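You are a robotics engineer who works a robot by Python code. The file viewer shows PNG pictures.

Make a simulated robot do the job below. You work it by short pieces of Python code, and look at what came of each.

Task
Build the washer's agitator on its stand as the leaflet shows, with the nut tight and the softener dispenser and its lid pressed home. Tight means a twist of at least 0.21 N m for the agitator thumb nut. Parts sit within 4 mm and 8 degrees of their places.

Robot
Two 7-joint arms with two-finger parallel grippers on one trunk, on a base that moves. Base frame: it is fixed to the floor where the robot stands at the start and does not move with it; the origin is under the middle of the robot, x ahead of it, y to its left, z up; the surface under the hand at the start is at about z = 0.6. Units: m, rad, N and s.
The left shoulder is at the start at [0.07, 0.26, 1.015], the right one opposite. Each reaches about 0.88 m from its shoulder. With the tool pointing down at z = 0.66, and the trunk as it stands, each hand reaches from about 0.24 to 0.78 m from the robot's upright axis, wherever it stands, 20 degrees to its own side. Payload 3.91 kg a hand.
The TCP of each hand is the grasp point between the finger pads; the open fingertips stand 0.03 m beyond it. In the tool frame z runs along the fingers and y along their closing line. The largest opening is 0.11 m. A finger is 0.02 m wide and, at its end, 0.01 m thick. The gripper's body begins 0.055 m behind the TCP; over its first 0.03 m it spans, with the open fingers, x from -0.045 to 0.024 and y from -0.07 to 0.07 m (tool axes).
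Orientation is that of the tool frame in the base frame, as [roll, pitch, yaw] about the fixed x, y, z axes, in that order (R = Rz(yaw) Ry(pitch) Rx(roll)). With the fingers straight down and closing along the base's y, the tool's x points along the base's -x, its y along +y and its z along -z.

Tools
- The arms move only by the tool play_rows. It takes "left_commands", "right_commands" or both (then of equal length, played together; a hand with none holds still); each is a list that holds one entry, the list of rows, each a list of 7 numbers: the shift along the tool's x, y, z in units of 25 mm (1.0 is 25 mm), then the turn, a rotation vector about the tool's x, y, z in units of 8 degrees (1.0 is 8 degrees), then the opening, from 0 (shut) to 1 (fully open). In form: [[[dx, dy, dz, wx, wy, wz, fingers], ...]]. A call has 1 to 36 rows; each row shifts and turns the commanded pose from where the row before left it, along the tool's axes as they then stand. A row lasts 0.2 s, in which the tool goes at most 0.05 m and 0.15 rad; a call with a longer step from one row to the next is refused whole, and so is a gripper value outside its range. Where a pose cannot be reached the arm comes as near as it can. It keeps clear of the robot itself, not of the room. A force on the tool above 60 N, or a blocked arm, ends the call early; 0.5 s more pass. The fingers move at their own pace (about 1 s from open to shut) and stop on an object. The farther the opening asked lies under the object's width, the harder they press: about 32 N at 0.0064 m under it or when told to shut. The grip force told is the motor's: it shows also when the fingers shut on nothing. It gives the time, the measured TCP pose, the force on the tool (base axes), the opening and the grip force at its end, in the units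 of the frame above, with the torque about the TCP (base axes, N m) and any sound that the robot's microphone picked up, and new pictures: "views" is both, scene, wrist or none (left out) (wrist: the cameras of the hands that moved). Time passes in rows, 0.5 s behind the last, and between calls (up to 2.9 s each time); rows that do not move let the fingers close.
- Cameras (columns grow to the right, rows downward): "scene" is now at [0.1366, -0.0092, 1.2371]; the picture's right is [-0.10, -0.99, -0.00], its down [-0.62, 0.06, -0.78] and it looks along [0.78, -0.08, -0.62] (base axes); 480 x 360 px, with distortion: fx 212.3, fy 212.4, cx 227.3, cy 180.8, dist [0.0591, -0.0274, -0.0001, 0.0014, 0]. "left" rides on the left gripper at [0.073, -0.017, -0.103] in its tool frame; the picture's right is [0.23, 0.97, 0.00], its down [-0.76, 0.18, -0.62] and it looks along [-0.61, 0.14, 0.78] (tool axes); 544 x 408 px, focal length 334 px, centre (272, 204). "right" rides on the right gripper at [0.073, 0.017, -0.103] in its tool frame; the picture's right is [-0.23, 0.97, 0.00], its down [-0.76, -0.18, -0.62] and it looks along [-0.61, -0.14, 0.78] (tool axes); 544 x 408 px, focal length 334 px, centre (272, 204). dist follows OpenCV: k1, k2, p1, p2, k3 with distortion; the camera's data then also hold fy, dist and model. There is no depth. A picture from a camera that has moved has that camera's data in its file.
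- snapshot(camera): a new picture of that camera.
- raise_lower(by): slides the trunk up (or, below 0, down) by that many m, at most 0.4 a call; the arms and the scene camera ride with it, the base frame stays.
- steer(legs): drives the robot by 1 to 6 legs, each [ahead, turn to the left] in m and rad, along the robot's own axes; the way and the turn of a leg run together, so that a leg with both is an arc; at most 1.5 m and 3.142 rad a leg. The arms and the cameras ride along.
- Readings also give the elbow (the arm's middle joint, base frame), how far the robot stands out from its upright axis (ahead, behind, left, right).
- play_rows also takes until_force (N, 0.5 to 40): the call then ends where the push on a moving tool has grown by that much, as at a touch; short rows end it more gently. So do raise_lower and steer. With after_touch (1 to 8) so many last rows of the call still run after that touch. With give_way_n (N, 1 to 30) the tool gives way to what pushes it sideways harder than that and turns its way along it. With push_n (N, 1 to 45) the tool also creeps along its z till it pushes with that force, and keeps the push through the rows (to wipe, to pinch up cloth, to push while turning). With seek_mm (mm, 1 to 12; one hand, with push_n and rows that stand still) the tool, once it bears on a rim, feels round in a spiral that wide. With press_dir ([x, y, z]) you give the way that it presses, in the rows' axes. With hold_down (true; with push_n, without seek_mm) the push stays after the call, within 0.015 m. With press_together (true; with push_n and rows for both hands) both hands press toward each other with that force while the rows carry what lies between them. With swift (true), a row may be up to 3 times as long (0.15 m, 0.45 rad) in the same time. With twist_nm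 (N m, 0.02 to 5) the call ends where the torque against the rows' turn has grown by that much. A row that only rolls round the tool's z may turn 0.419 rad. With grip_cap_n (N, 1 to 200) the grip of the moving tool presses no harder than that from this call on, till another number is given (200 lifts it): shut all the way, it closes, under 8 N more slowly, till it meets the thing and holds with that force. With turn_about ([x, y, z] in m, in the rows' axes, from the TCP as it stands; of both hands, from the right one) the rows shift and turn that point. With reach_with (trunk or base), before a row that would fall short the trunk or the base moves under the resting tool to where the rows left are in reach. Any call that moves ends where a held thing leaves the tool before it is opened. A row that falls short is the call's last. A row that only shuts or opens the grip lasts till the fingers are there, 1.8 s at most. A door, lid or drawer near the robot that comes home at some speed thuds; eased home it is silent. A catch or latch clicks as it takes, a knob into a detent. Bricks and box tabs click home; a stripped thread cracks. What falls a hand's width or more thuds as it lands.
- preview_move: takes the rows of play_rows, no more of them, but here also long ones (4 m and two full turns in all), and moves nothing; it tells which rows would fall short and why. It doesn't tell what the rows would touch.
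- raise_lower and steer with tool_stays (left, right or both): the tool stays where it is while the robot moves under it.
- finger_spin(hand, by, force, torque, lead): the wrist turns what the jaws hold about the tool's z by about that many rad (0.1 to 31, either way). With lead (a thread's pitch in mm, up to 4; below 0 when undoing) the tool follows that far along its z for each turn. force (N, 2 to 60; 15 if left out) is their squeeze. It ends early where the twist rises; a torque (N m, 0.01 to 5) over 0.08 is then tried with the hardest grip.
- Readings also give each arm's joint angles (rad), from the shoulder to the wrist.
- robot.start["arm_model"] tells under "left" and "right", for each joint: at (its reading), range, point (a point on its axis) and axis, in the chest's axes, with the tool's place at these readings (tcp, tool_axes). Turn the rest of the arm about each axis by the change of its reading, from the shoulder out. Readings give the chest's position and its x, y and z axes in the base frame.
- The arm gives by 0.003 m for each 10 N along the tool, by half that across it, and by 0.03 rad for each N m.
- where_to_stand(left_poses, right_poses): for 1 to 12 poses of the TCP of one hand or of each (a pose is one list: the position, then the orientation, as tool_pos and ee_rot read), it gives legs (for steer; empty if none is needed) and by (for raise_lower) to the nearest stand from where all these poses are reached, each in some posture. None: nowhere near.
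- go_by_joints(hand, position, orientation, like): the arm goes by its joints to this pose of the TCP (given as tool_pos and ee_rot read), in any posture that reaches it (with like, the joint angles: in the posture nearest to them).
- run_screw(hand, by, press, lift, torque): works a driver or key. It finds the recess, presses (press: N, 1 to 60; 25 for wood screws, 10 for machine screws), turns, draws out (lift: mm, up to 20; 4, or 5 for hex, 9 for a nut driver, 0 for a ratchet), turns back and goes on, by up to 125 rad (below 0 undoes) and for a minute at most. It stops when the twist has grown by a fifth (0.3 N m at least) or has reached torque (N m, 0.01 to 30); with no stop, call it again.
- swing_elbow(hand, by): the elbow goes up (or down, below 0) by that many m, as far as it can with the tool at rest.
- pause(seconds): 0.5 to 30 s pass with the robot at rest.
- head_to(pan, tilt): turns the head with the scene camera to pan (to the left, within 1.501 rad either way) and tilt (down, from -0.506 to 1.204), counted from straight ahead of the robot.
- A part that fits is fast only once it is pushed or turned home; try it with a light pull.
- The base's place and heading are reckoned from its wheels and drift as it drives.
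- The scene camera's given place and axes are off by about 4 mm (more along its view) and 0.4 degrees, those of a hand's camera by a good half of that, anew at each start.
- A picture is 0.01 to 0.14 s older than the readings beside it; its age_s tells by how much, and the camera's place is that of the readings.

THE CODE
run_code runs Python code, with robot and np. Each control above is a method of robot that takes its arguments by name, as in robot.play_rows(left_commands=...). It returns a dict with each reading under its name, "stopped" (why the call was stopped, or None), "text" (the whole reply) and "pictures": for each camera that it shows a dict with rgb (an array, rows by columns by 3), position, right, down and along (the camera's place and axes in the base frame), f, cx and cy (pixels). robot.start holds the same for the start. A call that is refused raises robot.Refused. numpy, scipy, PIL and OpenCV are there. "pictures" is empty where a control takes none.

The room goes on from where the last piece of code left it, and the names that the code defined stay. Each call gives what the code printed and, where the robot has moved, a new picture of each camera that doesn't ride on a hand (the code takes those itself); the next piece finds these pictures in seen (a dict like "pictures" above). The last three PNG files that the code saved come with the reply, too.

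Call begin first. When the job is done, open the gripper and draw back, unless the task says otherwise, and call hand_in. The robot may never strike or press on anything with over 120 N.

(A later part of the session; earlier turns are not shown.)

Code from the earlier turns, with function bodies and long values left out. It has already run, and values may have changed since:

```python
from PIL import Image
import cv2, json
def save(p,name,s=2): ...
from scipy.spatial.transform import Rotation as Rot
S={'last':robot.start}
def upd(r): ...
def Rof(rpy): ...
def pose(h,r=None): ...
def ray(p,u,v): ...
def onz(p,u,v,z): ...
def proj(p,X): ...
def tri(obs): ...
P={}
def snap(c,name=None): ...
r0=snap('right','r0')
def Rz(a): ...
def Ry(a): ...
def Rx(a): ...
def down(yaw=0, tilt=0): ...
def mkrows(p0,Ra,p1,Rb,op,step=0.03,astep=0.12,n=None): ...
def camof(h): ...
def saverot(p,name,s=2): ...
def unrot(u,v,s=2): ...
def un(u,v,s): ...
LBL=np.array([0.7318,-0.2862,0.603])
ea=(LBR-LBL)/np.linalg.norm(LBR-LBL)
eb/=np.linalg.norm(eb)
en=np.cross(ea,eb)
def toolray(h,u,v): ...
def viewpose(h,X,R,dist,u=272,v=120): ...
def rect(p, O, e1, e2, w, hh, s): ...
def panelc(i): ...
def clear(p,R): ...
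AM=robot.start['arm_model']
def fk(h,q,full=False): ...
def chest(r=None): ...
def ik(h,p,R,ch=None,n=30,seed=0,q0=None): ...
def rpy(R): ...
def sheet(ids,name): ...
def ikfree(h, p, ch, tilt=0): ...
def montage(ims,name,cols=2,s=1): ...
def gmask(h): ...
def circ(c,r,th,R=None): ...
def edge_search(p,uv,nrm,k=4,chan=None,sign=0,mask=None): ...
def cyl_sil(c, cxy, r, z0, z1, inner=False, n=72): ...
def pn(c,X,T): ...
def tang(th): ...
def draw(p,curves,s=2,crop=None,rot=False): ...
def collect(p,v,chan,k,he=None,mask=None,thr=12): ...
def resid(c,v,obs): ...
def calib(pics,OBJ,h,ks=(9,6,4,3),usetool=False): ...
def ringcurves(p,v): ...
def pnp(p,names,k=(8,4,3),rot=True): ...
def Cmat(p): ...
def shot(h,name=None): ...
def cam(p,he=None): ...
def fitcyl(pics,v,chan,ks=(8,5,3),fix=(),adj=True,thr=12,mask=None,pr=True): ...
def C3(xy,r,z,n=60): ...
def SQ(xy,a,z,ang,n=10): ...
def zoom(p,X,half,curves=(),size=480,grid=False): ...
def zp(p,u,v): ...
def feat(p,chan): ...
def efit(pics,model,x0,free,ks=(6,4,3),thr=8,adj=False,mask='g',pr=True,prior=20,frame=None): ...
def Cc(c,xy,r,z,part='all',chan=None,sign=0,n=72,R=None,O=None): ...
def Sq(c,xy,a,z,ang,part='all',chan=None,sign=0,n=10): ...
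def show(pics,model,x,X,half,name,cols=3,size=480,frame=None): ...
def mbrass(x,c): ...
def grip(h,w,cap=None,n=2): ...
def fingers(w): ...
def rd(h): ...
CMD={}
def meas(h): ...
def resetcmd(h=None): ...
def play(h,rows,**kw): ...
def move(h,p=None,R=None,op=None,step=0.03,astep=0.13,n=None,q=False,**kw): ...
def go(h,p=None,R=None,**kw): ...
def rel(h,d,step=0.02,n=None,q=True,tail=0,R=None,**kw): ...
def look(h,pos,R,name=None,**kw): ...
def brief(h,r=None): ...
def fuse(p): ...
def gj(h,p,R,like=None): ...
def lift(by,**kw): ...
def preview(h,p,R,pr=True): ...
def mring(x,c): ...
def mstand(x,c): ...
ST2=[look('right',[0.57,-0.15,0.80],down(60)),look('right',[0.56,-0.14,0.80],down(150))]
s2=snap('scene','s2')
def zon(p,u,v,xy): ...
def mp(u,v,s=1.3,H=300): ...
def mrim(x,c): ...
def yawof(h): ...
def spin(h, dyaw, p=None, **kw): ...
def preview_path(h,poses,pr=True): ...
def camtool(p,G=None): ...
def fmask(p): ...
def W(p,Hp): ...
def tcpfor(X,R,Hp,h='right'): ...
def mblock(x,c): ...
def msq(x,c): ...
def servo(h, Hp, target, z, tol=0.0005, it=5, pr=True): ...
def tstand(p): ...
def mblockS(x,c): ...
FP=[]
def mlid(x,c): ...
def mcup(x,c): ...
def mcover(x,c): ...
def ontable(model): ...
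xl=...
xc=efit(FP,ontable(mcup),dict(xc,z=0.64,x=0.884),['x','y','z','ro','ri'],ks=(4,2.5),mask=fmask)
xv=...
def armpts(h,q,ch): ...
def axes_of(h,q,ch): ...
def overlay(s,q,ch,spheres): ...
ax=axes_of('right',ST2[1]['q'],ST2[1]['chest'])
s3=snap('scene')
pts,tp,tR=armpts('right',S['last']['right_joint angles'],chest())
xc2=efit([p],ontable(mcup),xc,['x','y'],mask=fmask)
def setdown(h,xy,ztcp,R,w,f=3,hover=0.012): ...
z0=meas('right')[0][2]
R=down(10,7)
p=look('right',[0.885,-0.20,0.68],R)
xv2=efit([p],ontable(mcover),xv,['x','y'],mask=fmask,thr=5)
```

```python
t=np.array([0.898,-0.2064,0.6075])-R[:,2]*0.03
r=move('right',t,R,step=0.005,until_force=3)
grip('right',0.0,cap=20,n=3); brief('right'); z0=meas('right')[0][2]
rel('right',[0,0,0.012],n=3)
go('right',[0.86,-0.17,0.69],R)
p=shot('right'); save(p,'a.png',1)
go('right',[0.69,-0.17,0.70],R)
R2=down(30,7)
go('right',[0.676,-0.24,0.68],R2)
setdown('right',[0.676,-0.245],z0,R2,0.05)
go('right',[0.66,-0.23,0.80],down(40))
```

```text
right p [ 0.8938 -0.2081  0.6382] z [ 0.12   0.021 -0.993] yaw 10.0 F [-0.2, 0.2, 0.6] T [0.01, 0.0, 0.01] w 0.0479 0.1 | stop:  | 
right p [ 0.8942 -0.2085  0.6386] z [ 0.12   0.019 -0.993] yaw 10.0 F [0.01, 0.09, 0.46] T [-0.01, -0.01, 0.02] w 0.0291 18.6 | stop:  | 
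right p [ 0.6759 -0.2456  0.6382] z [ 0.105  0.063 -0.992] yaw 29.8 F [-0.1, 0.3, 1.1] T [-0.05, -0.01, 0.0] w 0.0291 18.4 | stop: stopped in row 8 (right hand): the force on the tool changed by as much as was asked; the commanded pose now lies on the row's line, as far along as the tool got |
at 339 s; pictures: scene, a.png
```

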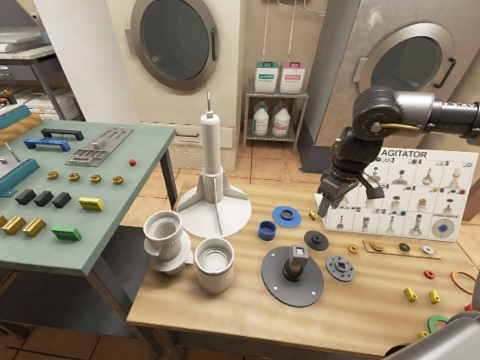

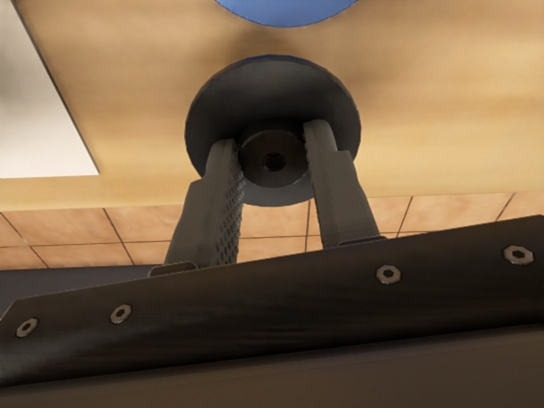

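```python
def handpts(p,R,w,h='right'):
    s=1 if h=='right' else -1; pts=[]
    def box(xs,ys,zs):
        for x in np.linspace(*xs,4):
            for y in np.linspace(*ys,6):
                for z in np.linspace(*zs,3): pts.append([x,y,z])
    box((-.045,.024),(-.072,.072),(-.105,-.055)); box((-.015,.015),(-.072,.072),(-.055,-.044))
    for k in (1,-1): box((-.011,.011),(k*w/2,k*(w/2+.011)),(0.005,.03)); box((-.012,.012),(k*w/2,k*(w/2+.02)),(-.045,.005))
    box((.055,.105),(s*.017-.022,s*.017+.022),(-.14,-.09))
    for a in np.arange(12)*np.pi/6:
        for z,r in [(-.11,.045),(-.135,.045),(-.16,.05),(-.19,.056),(-.22,.05)]: pts.append([r*np.cos(a),r*np.sin(a),z])
    return np.array(p)+np.array(pts)@R.T
def leafclear(p,R,w):
    X=handpts(p,R,w); a=(X-LBL)@ea; b=(X-LBL)@eb; d=(X-LBL)@en
    dist=np.sqrt(np.clip(-a,0,None)**2+np.clip(a-0.42,0,None)**2+np.clip(b-0.3,0,None)**2+np.clip(d,0,None)**2)
    return dist.min(),X[:,2].min()
grip('right',0.045)
spin('right',255,[0.70,-0.15,0.80])
R=down(295,30)
G=np.array([0.783,-0.251,0.608])
for back in (0.028,0.06,0.1): print(leafclear(G-R[:,2]*back,R,0.045))
print(preview_path('right',[(G-R[:,2]*0.12,R),(G-R[:,2]*0.028,R)]))
```

```text
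(np.float64(0.012394254282526801), np.float64(0.6007679491924311))
(np.float64(0.02665158940791713), np.float64(0.6284807621135332))
(np.float64(0.05061065292647076), np.float64(0.6631217782649107))
5 every row is in reach
True
at 348 s; pictures: scene
```

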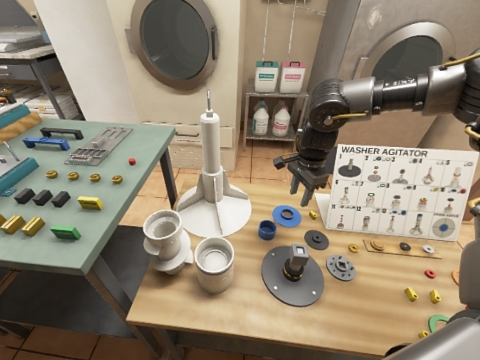

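```python
D4=[look('right',[0.765,-0.215,0.73],down(295,5)),look('right',G-R[:,2]*0.075,R)]
montage([zoom(p,[0.783,-0.251,0.612],0.04,[],600) for p in D4+FP[:1]],'a.png',cols=3,s=0.8)
```

```text
at 351 s; pictures: scene, a.png
```

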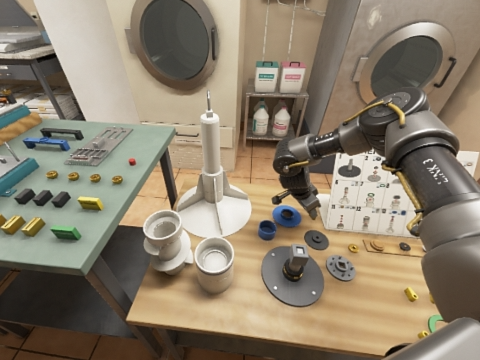

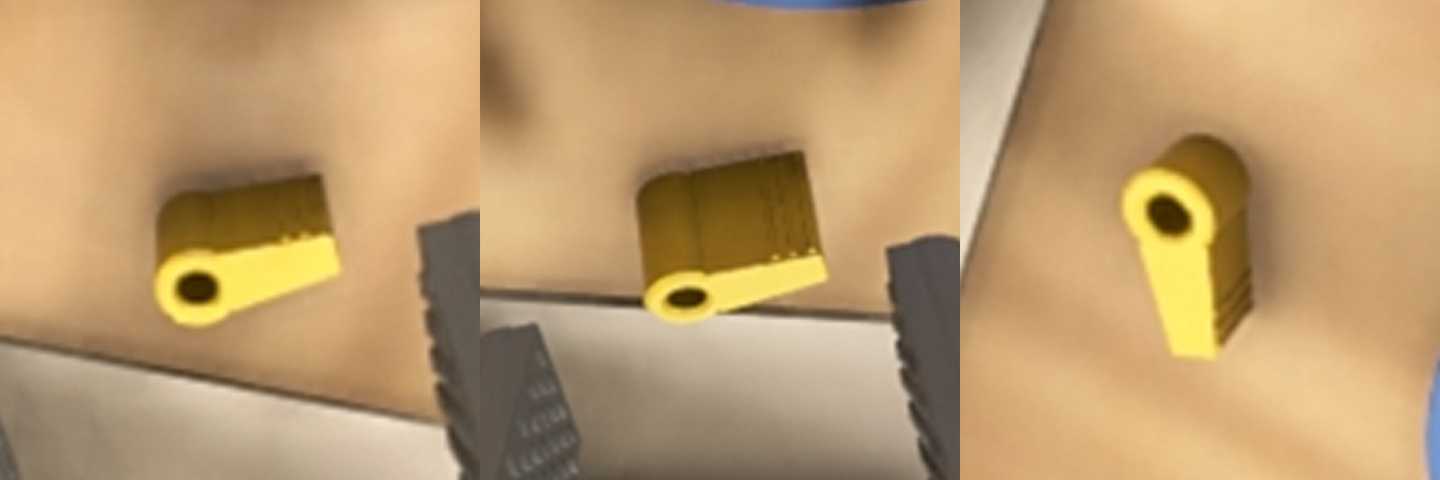

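```python
def Ln(c,A,B,N,chan=None,sign=0,n=10,part='all'):
    A,B,N=map(lambda a:np.array(a,float),(A,B,N)); X=np.linspace(A,B,n); T=np.tile((B-A)/np.linalg.norm(B-A),(n,1)); N=np.tile(N/np.linalg.norm(N),(n,1))
    d=c['position']-X; fc=(d*N).sum(1)/np.linalg.norm(d,axis=1)
    return X,T,N,{'all':fc>-9,'near':fc>0.04,'far':fc<-0.04}[part],chan,sign
YEL=[0.3,1,-1]
def mdog(x,c,sign=-1):
    xy=np.array([x['x'],x['y']]); z=x['z']; R=Rz(x['a']); O=np.r_[xy,z]; L=x['L']
    hole=Cc(c,xy,x['ri'],z,'all',[1,1,0],1,n=24)
    o=list(Cc(c,xy,x['ro'],z,'all',YEL,sign,n=36)); o[3]=o[3]&(o[2]@R[:,0]<0.45)
    out=[hole,tuple(o)]
    for s in (1,-1): out.append(Ln(c,O+R@[0.007,s*x['w0'],0],O+R@[L-0.001,s*x['w1'],0],R@[0,s,0],YEL,sign,n=12))
    out.append(Ln(c,O+R@[L,-0.002,0],O+R@[L,0.002,0],R@[1,0,0],YEL,sign,n=4))
    if 'zb' in x:
        b=list(Cc(c,xy,x['ro'],x['zb'],'near',[0,0,1],1,n=36)); b[3]=b[3]&(b[2]@R[:,0]<0.45); out.append(tuple(b))
    return out
X,e=tri([zp(D4[0],198/.8,287/.8),zp(D4[1],686/.8,297/.8),zp(FP[0],1166/.8,213/.8)]); print(X,e)
xg=efit(D4+FP[:1],mdog,dict(x=X[0],y=X[1],z=X[2],a=25,L=0.023,ri=0.0033,ro=0.0066,w0=0.005,w1=0.003,zb=0.6005),['x','y','z','a','L','ri','ro','w0','w1'],adj=True,ks=(3,2.5),mask=fmask)
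show(D4+FP[:1],mdog,xg,[0.783,-0.251,0.612],0.03,'a.png')
```

```text
[ 0.777  -0.2556  0.6207] [0.000463898412014115, 0.0003231983159333448, 0.00016979389814453716]
{'x': 0.7762, 'y': -0.2557, 'z': 0.6206, 'a': 27.0438, 'L': 0.0234, 'ri': 0.0032, 'ro': 0.007, 'w0': 0.0054, 'w1': 0.0039} med 0.15 inl 258/258
at 351 s; pictures: a.png
```

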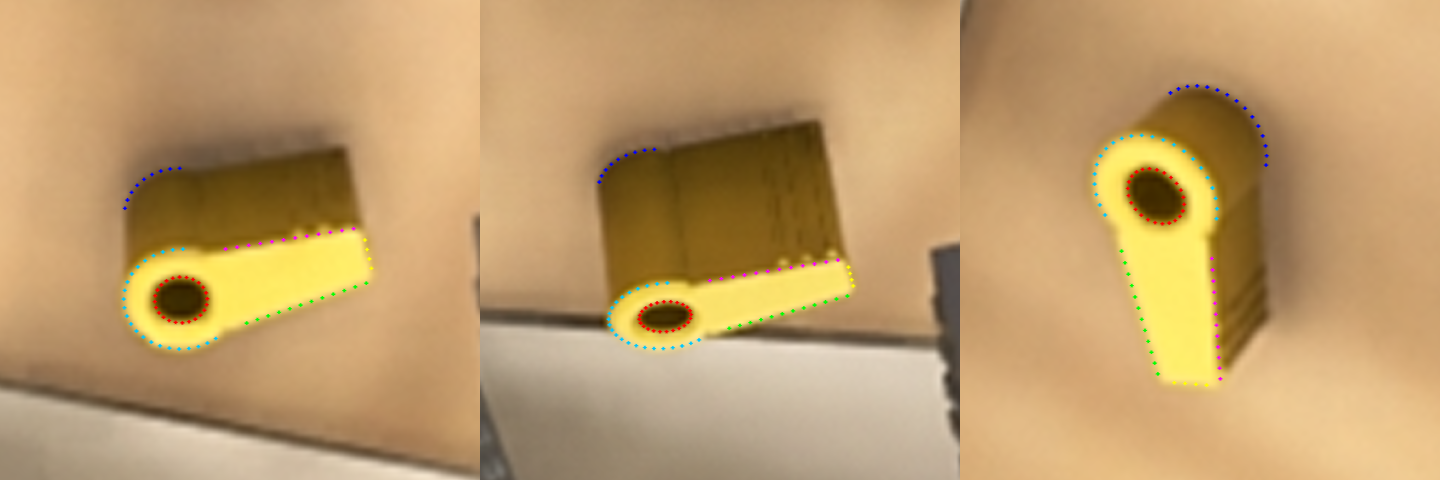

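```python
DOG={k:xg[k] for k in ['L','ri','ro','w0','w1','z','zb']}
R=down(297,30); f=Rz(297)[:,0]
ctr=np.array([xg['x'],xg['y'],0])+Rz(xg['a'])[:,0]*0.0082
G=ctr+f*0.002; G[2]=0.608
t=G-R[:,2]*0.03; print(leafclear(t,R,0.045))
go('right',t-R[:,2]*0.025,R)
r=move('right',t,R,step=0.004,until_force=2.5)
if not r['stopped']:
    grip('right',0.0,cap=12,n=3); brief('right'); z0=meas('right')[0][2]
    rel('right',[-0.003,0.006,0.015],n=4)
    go('right',t-R[:,2]*0.07,R)
    p=shot('right'); save(p,'a.png',2)
```

```text
(np.float64(0.0097139004902897), np.float64(0.6025))
right p [ 0.778  -0.2403  0.6334] z [ 0.222 -0.45  -0.865] yaw -63.3 F [-0.7, -0.3, 0.7] T [0.01, 0.0, 0.02] w 0.0452 0.1 | stop:  | 
right p [ 0.7779 -0.2396  0.6337] z [ 0.225 -0.449 -0.865] yaw -63.0 F [0.05, -0.11, 0.35] T [-0.03, -0.02, 0.01] w 0.03 9.3 | stop:  |
at 358 s; pictures: scene, a.png
```

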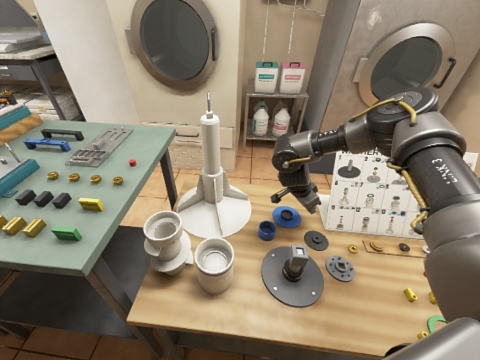

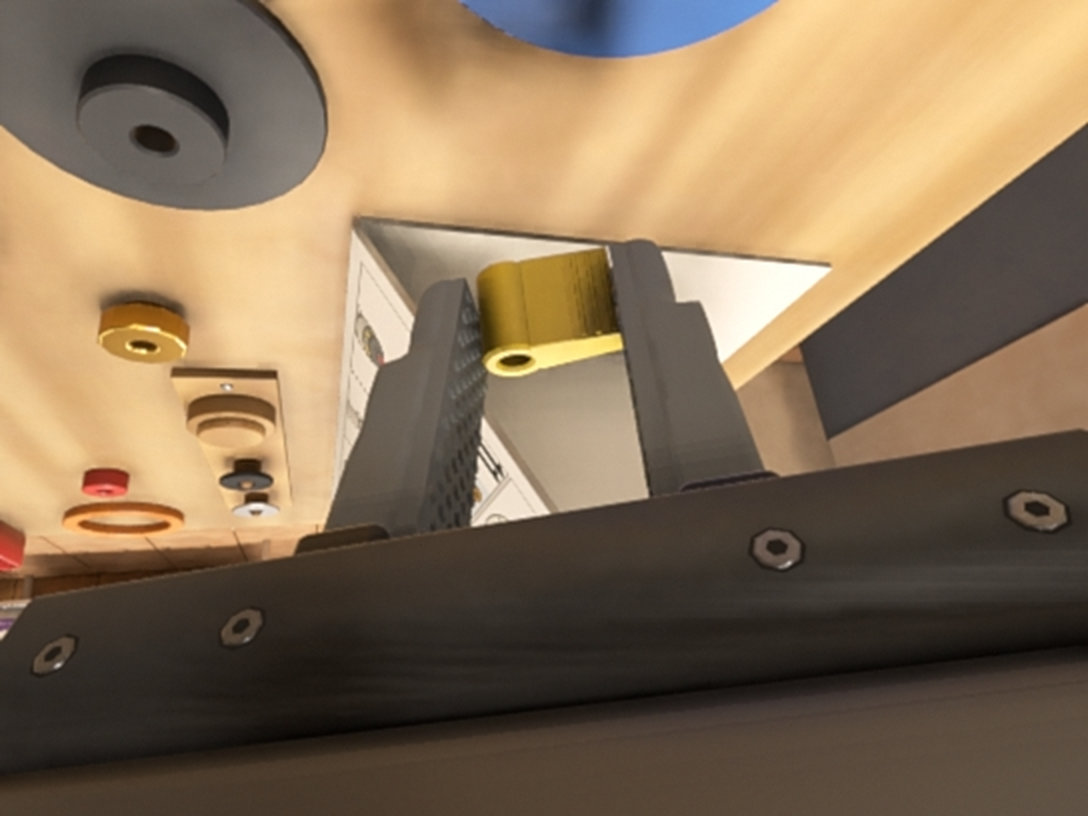

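```python
go('right',[0.72,-0.20,0.76],R)
go('right',[0.65,-0.20,0.83],down(297,10))
r=upd(robot.steer(legs=[[0.03,0.0],[0.0,np.radians(-32.6)]])); resetcmd(); print(r['stopped'],r['robot x, y, heading'],r['chest position'])
brief('right');brief('left'); print(r['right_joint angles'])
upd(robot.head_to(pan=-0.0,tilt=0.8))
```

```text
None [0.1113, 0.0155, -0.153] [0.1109, 0.0138, 1.0168]
right p [ 0.4753 -0.4648  0.8296] z [-0.014 -0.173 -0.985] yaw -96.0 F [0.3, 0.8, -0.1] T [-0.01, 0.0, -0.03] w 0.03 10.2 | stop:  | 
left p [0.5836 0.3688 1.001 ] z [-0.002  0.    -1.   ] yaw -128.4 F [0.0, 0.1, -0.2] T [0.0, 0.05, 0.0] w 0.1098 0.2 | stop:  | 
[2.285, 0.888, -2.346, 2.145, -1.339, 0.173, -2.082]
at 365 s; pictures: scene
```

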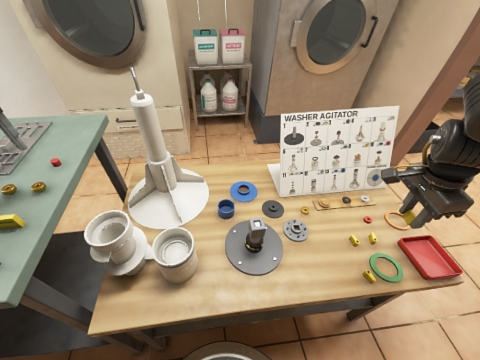

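```python
p=look('right',[0.50,-0.45,0.76],down(264,0))
def mgreen(x,c):
    xy=[x['x'],x['y']]; ch=[-1,0.5,0]
    return [Cc(c,xy,x['ro'],x['z'],'far',ch,-1),Cc(c,xy,x['ro'],x['z']-x['t'],'near',ch,-1),Cc(c,xy,x['ri'],x['z'],'near',ch,1),Cc(c,xy,x['ri'],x['z']-x['t'],'far',ch,1)]
xgr=efit([p],mgreen,dict(x=0.4366,y=-0.4984,z=0.6047,t=0.004,ro=0.0413,ri=0.0286),['x','y'],ks=(14,8,4),mask=fmask,thr=5)
spin('right',-254,[0.58,-0.40,0.74])
R=down(10,30)
t=np.array([0.615,-0.395,0.608])-R[:,2]*0.03
print(preview('right',t,R))
p=look('right',t+[0,0,0.03],R); save(p,'a.png',2)
```

```text
{'x': 0.4386, 'y': -0.4973} med 0.17 inl 74/77
every row is in reach
True
at 377 s; pictures: scene, a.png
```

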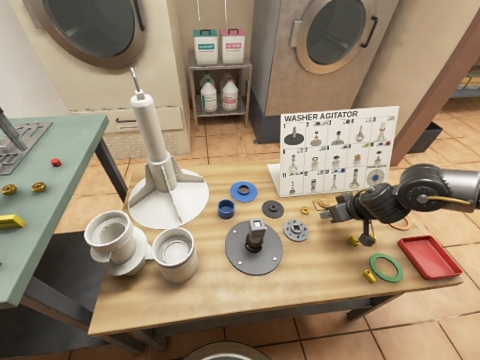

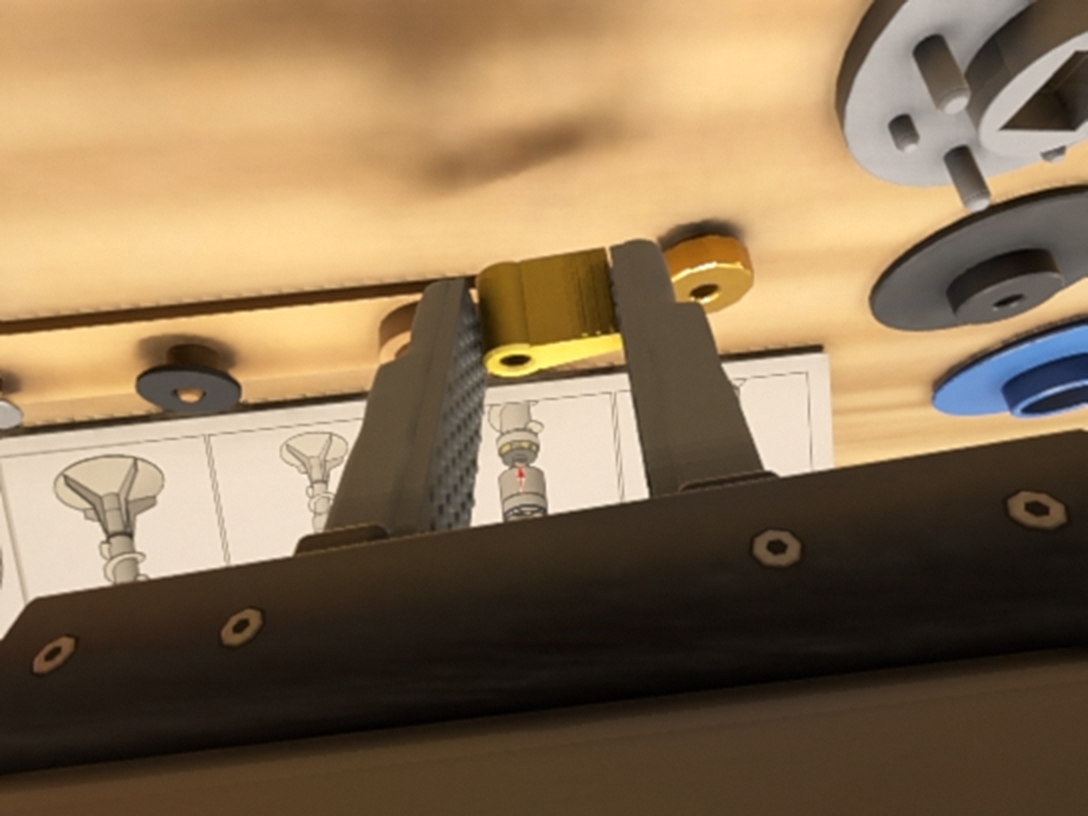

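```python
setdown('right',t[:2],z0,R,0.045,f=2,hover=0.008)
rel('right',[-0.015,0,0.04])
grip('right',0.11)
CP=[look('right',[0.585,-0.31,0.69],down(20)),look('right',[0.585,-0.31,0.70],down(90))]
go('right',[0.60,-0.37,0.72],down(140))
DD=[look('right',[0.615,-0.39,0.68],down(180))]
CP.append(look('right',[0.60,-0.30,0.70],down(180)))
montage([zoom(p,[0.586,-0.289,0.61],0.055,[],600) for p in CP]+[zoom(DD[0],[0.615,-0.395,0.61],0.035,[],600)],'a.png',cols=2)
```

```text
right p [ 0.5992 -0.3998  0.6334] z [ 0.495  0.083 -0.865] yaw 9.9 F [-0.3, -0.3, 0.2] T [0.03, 0.0, -0.03] w 0.03 9.7 | stop: stopped in row 7 (right hand): the force on the tool changed by as much as was asked; the commanded pose now lies on the row's line, as far along as the tool got |
at 395 s; pictures: scene, a.png
```

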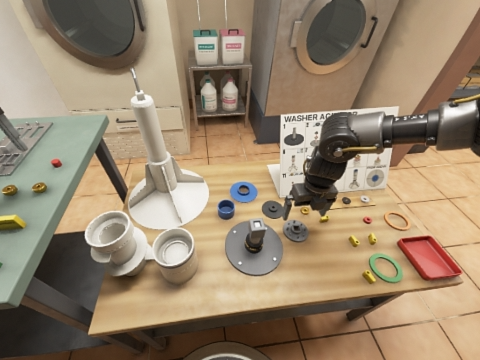

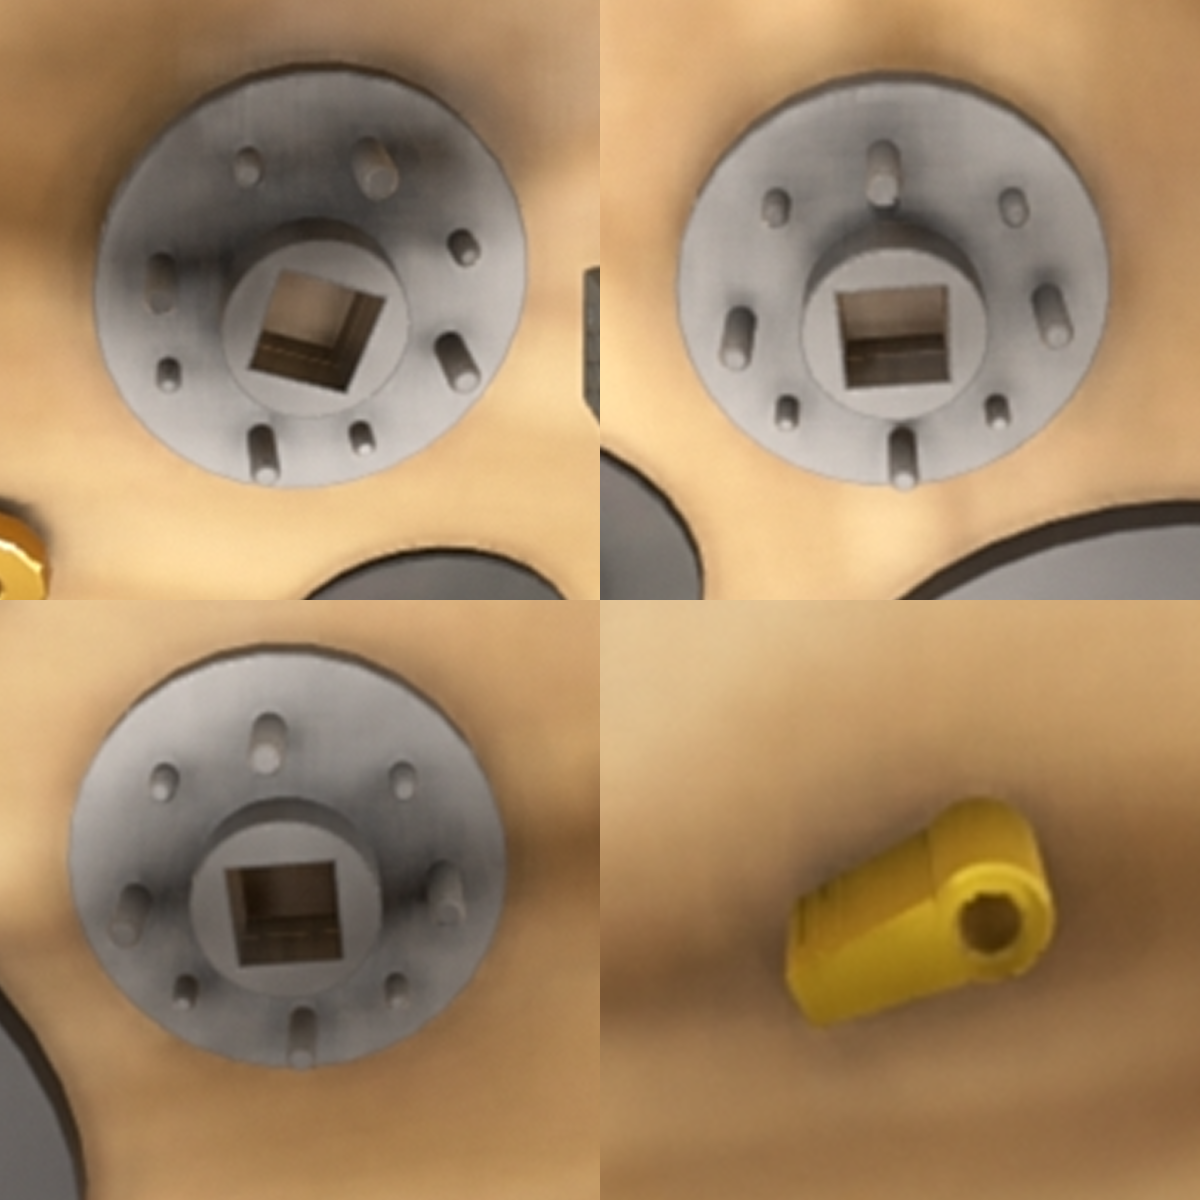

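```python
c0,c1,c2=CP
def T3(a,b,c):
    X,e=tri([zp(c0,*a),zp(c1,*b),zp(c2,*c)]); print(X,np.round(e,4)); return X
sq=[T3((249,367),(846,389),(344,959)) ] if False else []
Xc=T3((316,331),(896,337),(285,913))
print('tall'); 
def guess(p,uv,z): return onz(*zp(p,*uv),z)
for p,uvs in [(c0,[(378,182),(463,377),(266,475),(160,302)]),(c1,[(882,190),(1058,333),(904,478),(736,355)]),(c2,[(266,758),(450,910),(301,1056),(124,933)])]:
    print([np.round(guess(p,uv,0.622)-Xc,4)[:2] for uv in uvs])
print('short')
for p,uvs in [(c0,[(248,174),(468,254),(364,446),(168,383)]),(c1,[(775,214),(1017,214),(999,421),(786,421)]),(c2,[(162,788),(404,788),(397,999),(184,1001)])]:
    print([np.round(guess(p,uv,0.613)-Xc,4)[:2] for uv in uvs])
```

```text
[ 0.5878 -0.2867  0.6186] [0.0001 0.0004 0.0005]
tall
[array([-0.0275,  0.0042]), array([0.0042, 0.0275]), array([ 0.0288, -0.0043]), array([-0.0035, -0.0282])]
[array([-0.004 , -0.0276]), array([-0.0284,  0.0044]), array([0.0044, 0.0284]), array([ 0.0278, -0.0045])]
[array([ 0.0283, -0.005 ]), array([-0.0041, -0.0288]), array([-0.0273,  0.0038]), array([0.0047, 0.0275])]
short
[array([-0.0237, -0.0156]), array([-0.0148,  0.0248]), array([0.0254, 0.0155]), array([ 0.0161, -0.0247])]
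[array([ 0.0154, -0.0244]), array([-0.025 , -0.0148]), array([-0.0154,  0.0256]), array([0.0249, 0.016 ])]
[array([0.0247, 0.0147]), array([ 0.0152, -0.025 ]), array([-0.0246, -0.0157]), array([-0.0156,  0.0242])]
at 395 s; pictures: none, as the robot has not moved
```

```python
GRY=[-1,0,1]
def pinxy(x,k,short=False):
    a=x['a']+90*k+(x['as'] if short else 0); r=x['Rs'] if short else x['Rp']
    return np.array([x['x'],x['y']])+r*Rz(a)[:2,0]
def mcam(x,c,rim=True):
    xy=[x['x'],x['y']]; z=x['z']
    out=[Sq(c,xy,x['s'],z+x['hh'],x['a'],'all',[1,1,1],1),Cc(c,xy,x['rh'],z+x['hh'],'near',[1,1,1],-1),Cc(c,xy,x['rh'],z+x['hp'],'near',[1,1,1],1)]
    if rim: out+=[Cc(c,xy,x['ro'],z+x['hp'],'far',GRY,-1),Cc(c,xy,x['ro'],z+x['hp'],'near',[1,1,1],-1)]
    for k in range(4):
        out.append(Cc(c,pinxy(x,k),x['rp'],z+x['hp'],'near',[1,1,1],1,n=16))
        out.append(Cc(c,pinxy(x,k),x['rt'],z+x['ht'],'near',[1,1,1],-1,n=16))
        out.append(Cc(c,pinxy(x,k,True),x['rs'],z+x['hp'],'near',[1,1,1],1,n=16))
        out.append(Cc(c,pinxy(x,k,True),x['rs2'],z+x['hs'],'near',[1,1,1],-1,n=16))
    return out
x0={'x':0.5882,'y':-0.2867,'z':0.6005,'a':-9,'as':41,'Rp':0.0283,'Rs':0.029,'s':0.019,'hh':0.018,'rh':0.016,'hp':0.006,'ro':0.04,'rp':0.003,'rt':0.002,'ht':0.0215,'rs':0.0022,'rs2':0.0015,'hs':0.0125}
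xm=efit(CP,mcam,x0,['x','y','a','as','Rp','Rs','s','hh','rh','hp','ro','rp','ht','rs','hs'],adj=True,ks=(3,2.5,2),thr=4,mask=fmask)
show(CP,mcam,xm,[0.588,-0.287,0.61],0.048,'a.png',size=600,cols=2)
```

```text
{'x': 0.588, 'y': -0.2869, 'a': -8.8198, 'as': 40.802, 'Rp': 0.0286, 'Rs': 0.0292, 's': 0.0192, 'hh': 0.0183, 'rh': 0.0169, 'hp': 0.0065, 'ro': 0.0403, 'rp': 0.0028, 'ht': 0.0215, 'rs': 0.0023, 'hs': 0.0145} med 0.14 inl 765/810
at 395 s; pictures: a.png
```

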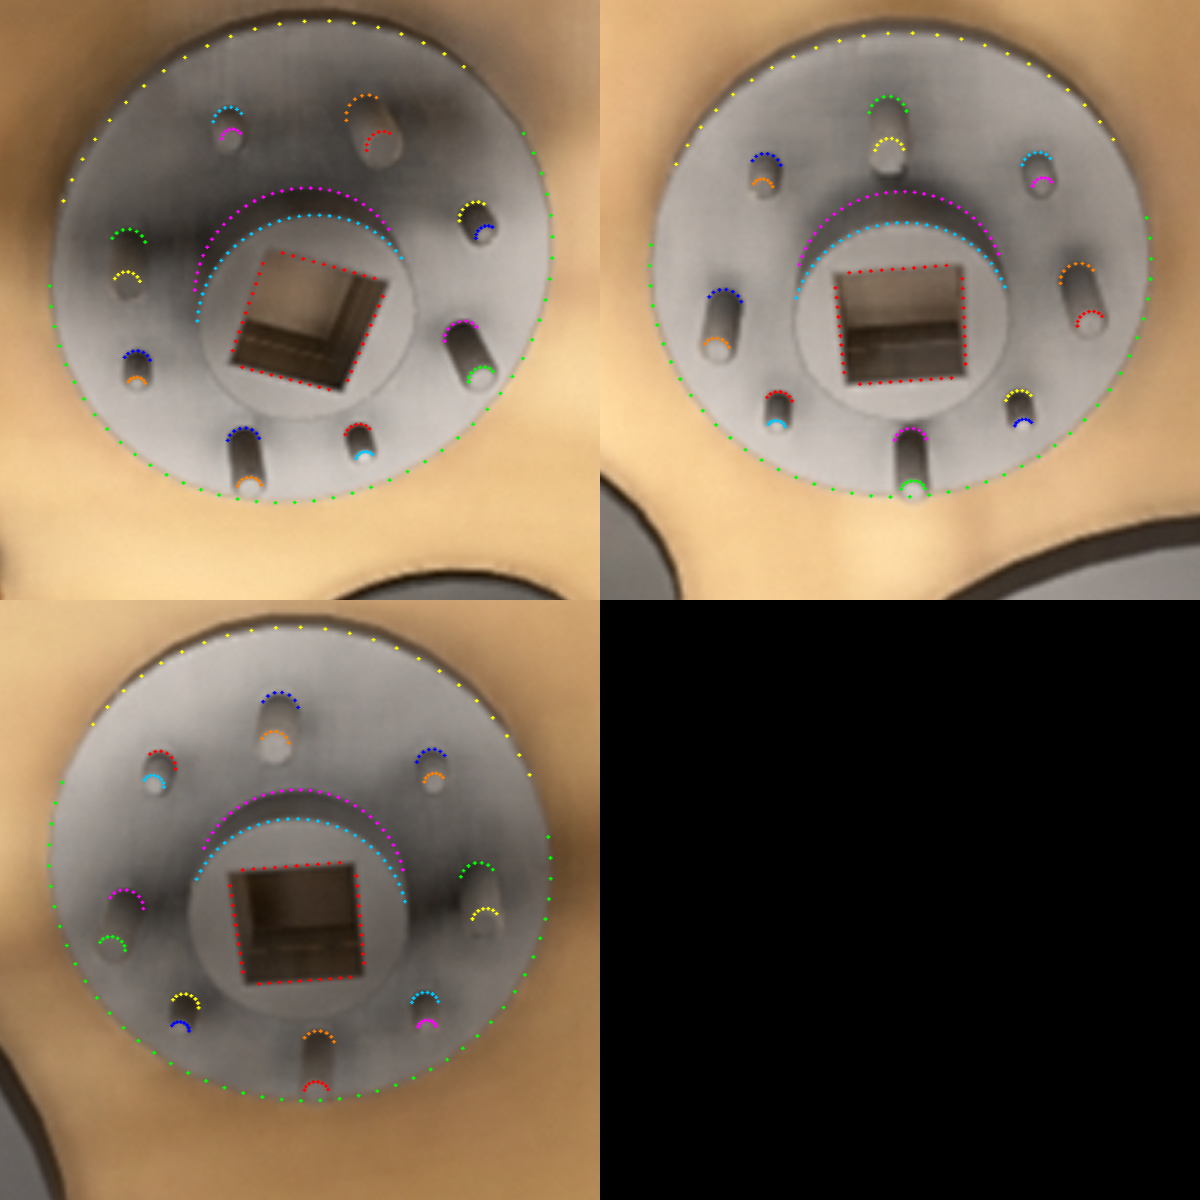

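```python
CAMX={k:v for k,v in xm.items() if not k.startswith('_')}
R=down(xm['a']+90)
grip('right',0.074)
go('right',[xm['x'],xm['y'],0.675],R)
r=move('right',[xm['x'],xm['y'],0.6415],R,step=0.005,until_force=3)
grip('right',0.0,cap=15,n=3); brief('right'); z0=meas('right')[0][2]
rel('right',[0,0,0.035],n=5)
p=shot('right')
xh=efit([p],mcam,dict(CAMX,x=0,y=0,z=0.6005-z0,a=0),['x','y','z','a'],frame='H',mask=fmask,thr=4,ks=(4,3,2))
show([p],mcam,xh,[0,0,-0.03],0.05,'a.png',size=600,frame='H')
setdown('right',[0.552,-0.378],z0,R,0.076,hover=0.035)
rel('right',[0,0,0.04])
```

```text
right p [ 0.5882 -0.2862  0.6407] z [ 0.003  0.002 -1.   ] yaw 81.3 F [0.0, -0.2, 0.6] T [-0.02, 0.02, -0.02] w 0.0735 0.0 | stop:  | 
right p [ 0.5886 -0.2856  0.6405] z [ 0.001  0.002 -1.   ] yaw 81.3 F [0.08, 0.08, 0.04] T [0.01, 0.05, -0.01] w 0.0619 14.9 | stop:  | 
{'x': 0.0002, 'y': 0.0002, 'z': -0.0407, 'a': -0.1335} med 0.28 inl 189/223
right p [ 0.5509 -0.3772  0.6405] z [ 0.001  0.001 -1.   ] yaw 81.2 F [0.6, 0.2, 1.1] T [0.01, 0.01, -0.01] w 0.0619 15.1 | stop: stopped in row 8 (right hand): the force on the tool changed by as much as was asked; the commanded pose now lies on the row's line, as far along as the tool got |
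at 414 s; pictures: scene, a.png
```

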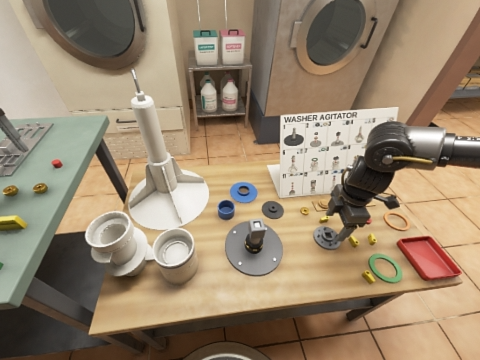

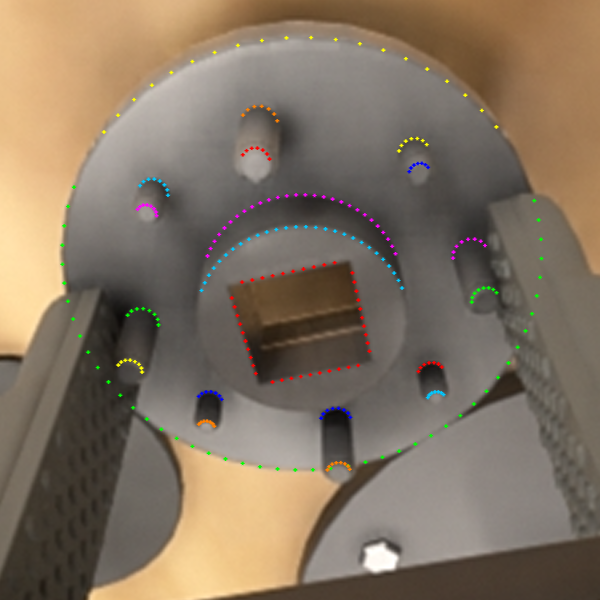

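```python
def locate(h,model,x0,free=('x','y'),ks=(14,8,4,3),thr=6,name=None,half=0.06):
    p=shot(h); x=efit([p],model,x0,list(free),ks=ks,mask=fmask,thr=thr)
    if name: show([p],model,x,[x['x'],x['y'],x['z']],half,name,size=500)
    return x,p
def descend_grip(h,xy,z,R,cap,up=0.035,f=3):
    p0=CMD[h][0]; go(h,np.r_[xy,p0[2]],R,n=2)
    r=move(h,np.r_[xy,z],R,step=0.005,until_force=f,q=True)
    assert not r['stopped']
    grip(h,0.0,cap=cap,n=3); brief(h); z0=meas(h)[0][2]
    rel(h,[0,0,0.01],n=3); rel(h,[0,0,up-0.01],n=2)
    return z0
R=down(10); grip('right',0.048)
go('right',[0.66,-0.28,0.72],down(40)); go('right',[0.682,-0.241,0.67],R)
x,p=locate('right',ontable(mcover),dict(xv,x=0.681,y=-0.241),name='a.png',thr=5)
assert x['_n']>70
z0=descend_grip('right',[x['x'],x['y']],0.637,R,20,up=0.05)
setdown('right',[0.607,-0.47],z0,R,0.05,hover=0.04)
rel('right',[0,0,0.05])
grip('right',0.08)
p=look('right',[0.45,-0.62,0.74],down(0)); P['tray']=p; save(p,'b.png',2)
print(preview_path('right',[([0.62,-0.3,0.8],down(20)),([0.69,-0.075,0.8],down(20)),([0.69,-0.075,0.65],down(20))]))
print(preview_path('right',[([0.62,-0.3,0.8],down(20)),([0.78,-0.155,0.7],down(20)),([0.78,-0.155,0.638],down(20))]))
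```

```text
{'x': 0.683, 'y': -0.2383} med 0.40 inl 95/121
right p [ 0.6844 -0.2388  0.638 ] z [ 0.001 -0.001 -1.   ] yaw 10.0 F [0.09, -0.05, 0.3] T [0.01, -0.01, -0.01] w 0.031 17.9 | stop:  | 
right p [ 0.6074 -0.4712  0.6378] z [ 0.001 -0.001 -1.   ] yaw 10.0 F [0.4, -0.1, 0.7] T [0.02, 0.01, -0.01] w 0.031 18.2 | stop: stopped in row 8 (right hand): the force on the tool changed by as much as was asked; the commanded pose now lies on the row's line, as far along as the tool got | 
14 every row is in reach
True
13 right hand would fall short: row 11, 12, 13 (row 11: joint 3 at its end (1 is at the shoulder); short by 0.007 m and 0.0 rad; another posture of the arm reaches the last pose; with reach_with the robot looks for a place from which the rows are in reach)
False
at 437 s; pictures: scene, a.png, b.png
```

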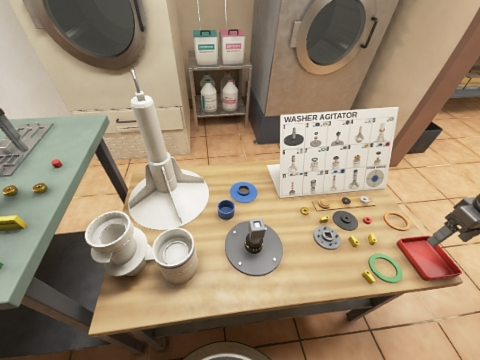

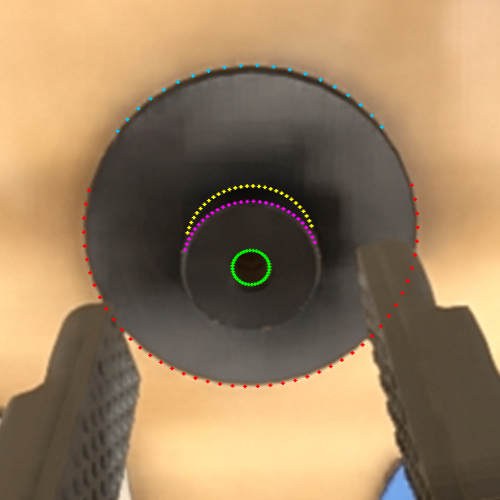

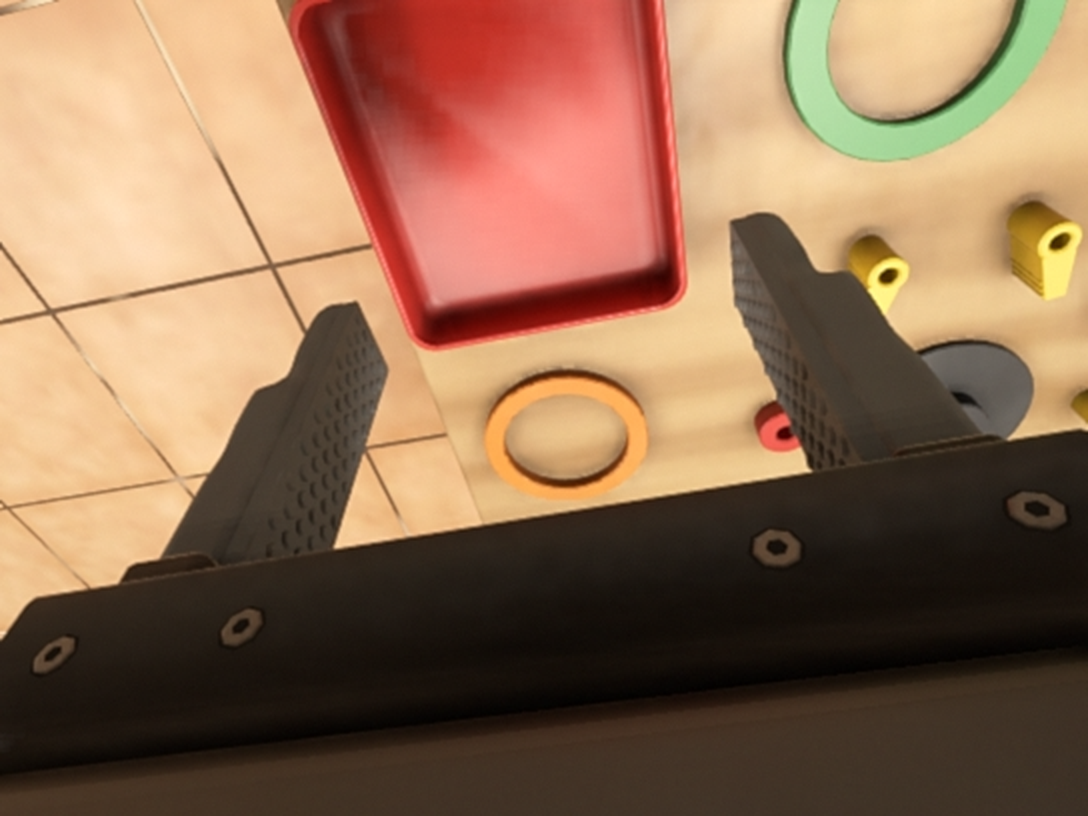

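```python
c=cam(P['tray']); print([onz(c,*un(*uv,2),0.62) for uv in [(420,348),(684,300),(292,10)]],[onz(r0,*un(*uv,2),0.62) for uv in [(328,123),(468,88),(505,247),(385,272)]])
R=down(20)
go('right',[0.60,-0.35,0.80],R); go('right',[0.69,-0.10,0.80],R); go('right',[0.692,-0.068,0.69],R)
x,p=locate('right',ontable(mcup),dict(xc,x=0.692,y=-0.068,z=0.644,ro=0.029,ri=0.026),free=('x','y','z'),name='a.png')
assert x['_n']>90
CUP={k:v for k,v in x.items() if not k.startswith('_')}
z0=descend_grip('right',[x['x'],x['y']],0.657,R,15,up=0.04)
go('right',[0.69,-0.10,0.82],R); go('right',[0.60,-0.35,0.80],R)
p=look('right',[0.447,-0.635,0.72],down(90)); save(p,'b.png',2)
```

```text
[array([ 0.5079, -0.6821,  0.62  ]), array([ 0.5102, -0.5795,  0.62  ]), array([ 0.3912, -0.6788,  0.62  ])] [array([ 0.3874, -0.68  ,  0.62  ]), array([ 0.388 , -0.5771,  0.62  ]), array([ 0.5062, -0.5833,  0.62  ]), array([ 0.505, -0.684,  0.62 ])]
{'x': 0.6888, 'y': -0.0686, 'z': 0.6447} med 0.24 inl 103/144
right p [ 0.6882 -0.0672  0.657 ] z [-0.001 -0.001 -1.   ] yaw 19.9 F [0.1, 0.16, 0.15] T [0.01, 0.0, 0.0] w 0.059 15.7 | stop:  |
at 457 s; pictures: scene, a.png, b.png
```

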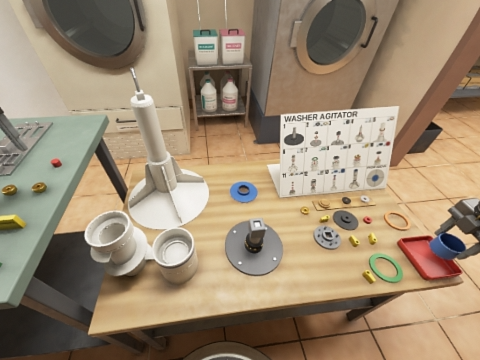

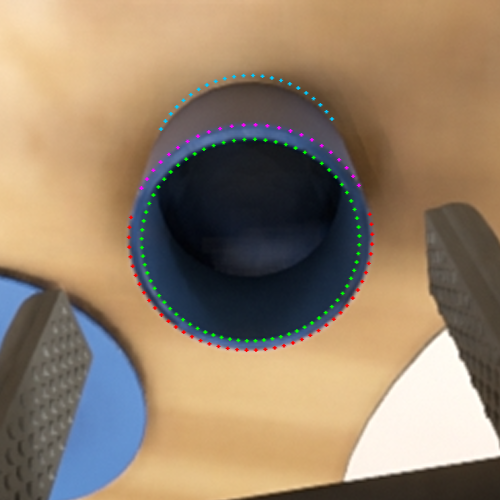

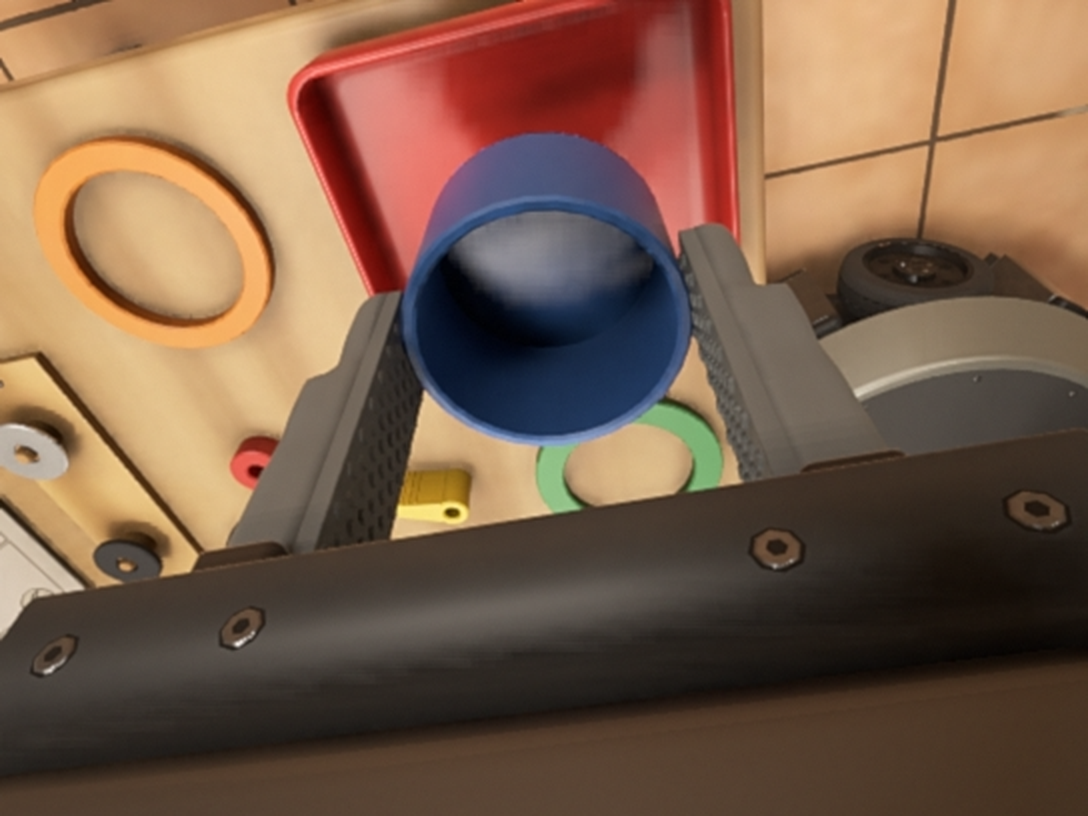

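```python
setdown('right',[0.449,-0.630],z0+0.002,down(90),0.075,hover=0.012)
rel('right',[0,0,0.06])
grip('right',0.066)
R=down(10,7)
go('right',[0.60,-0.35,0.79],down(20)); go('right',[0.70,-0.22,0.76],R)
go('right',[0.772,-0.15,0.68],R)
x,p=locate('right',ontable(mlid),dict(xl,x=0.781,y=-0.149),name='a.png',half=0.07)
print(p['q'],leafclear(np.array([0.778,-0.15,0.637]),R,0.066))
```

```text
right p [ 0.4492 -0.6306  0.6606] z [-0.     0.002 -1.   ] yaw 90.3 F [-0.1, -1.0, 0.3] T [-0.02, 0.0, 0.01] w 0.059 15.4 | stop: stopped in row 7 (right hand): the force on the tool changed by as much as was asked; the commanded pose now lies on the row's line, as far along as the tool got | 
{'x': 0.7816, 'y': -0.1492} med 0.43 inl 111/168
[1.585, -0.136, -2.155, 0.688, -1.079, 0.38, 2.203] (np.float64(0.06269412756818299), np.float64(0.6058830526733038))
at 470 s; pictures: scene, a.png
```

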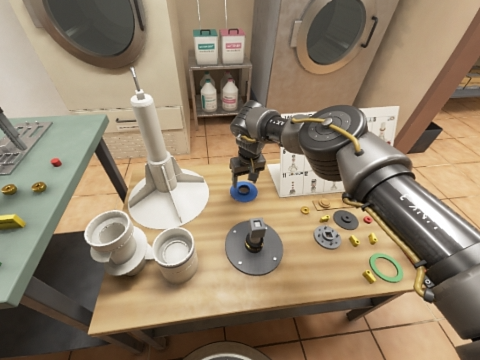

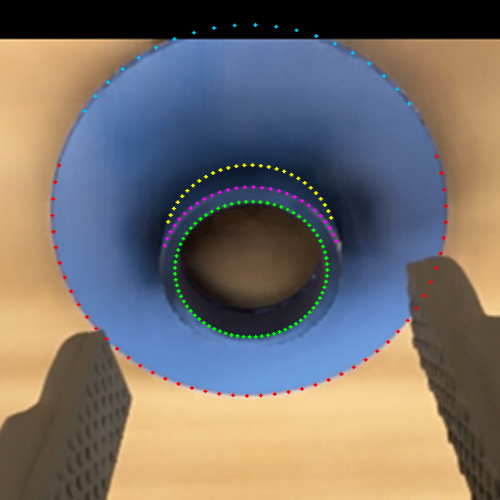

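```python
t=np.array([x['x'],x['y'],0.6085])-R[:,2]*0.03
z0=descend_grip('right',t[:2],t[2],R,20,up=0.05)
go('right',[0.70,-0.22,0.72],R); go('right',[0.63,-0.31,0.72],R)
R2=down(130,7)
t=np.array([0.447,-0.335,0.6085])-R2[:,2]*0.03
print(preview_path('right',[(t+[0,0,0.07],R2),(t,R2)]))
spin('right',120,t+[0,0,0.07])
p=shot('right'); save(p,'a.png',2)
```

```text
right p [ 0.7774 -0.1493  0.6383] z [ 0.122  0.022 -0.992] yaw 10.2 F [0.05, -0.07, 0.34] T [-0.06, 0.0, 0.04] w 0.0464 18.4 | stop:  | 
13 every row is in reach
True
at 483 s; pictures: scene, a.png
```

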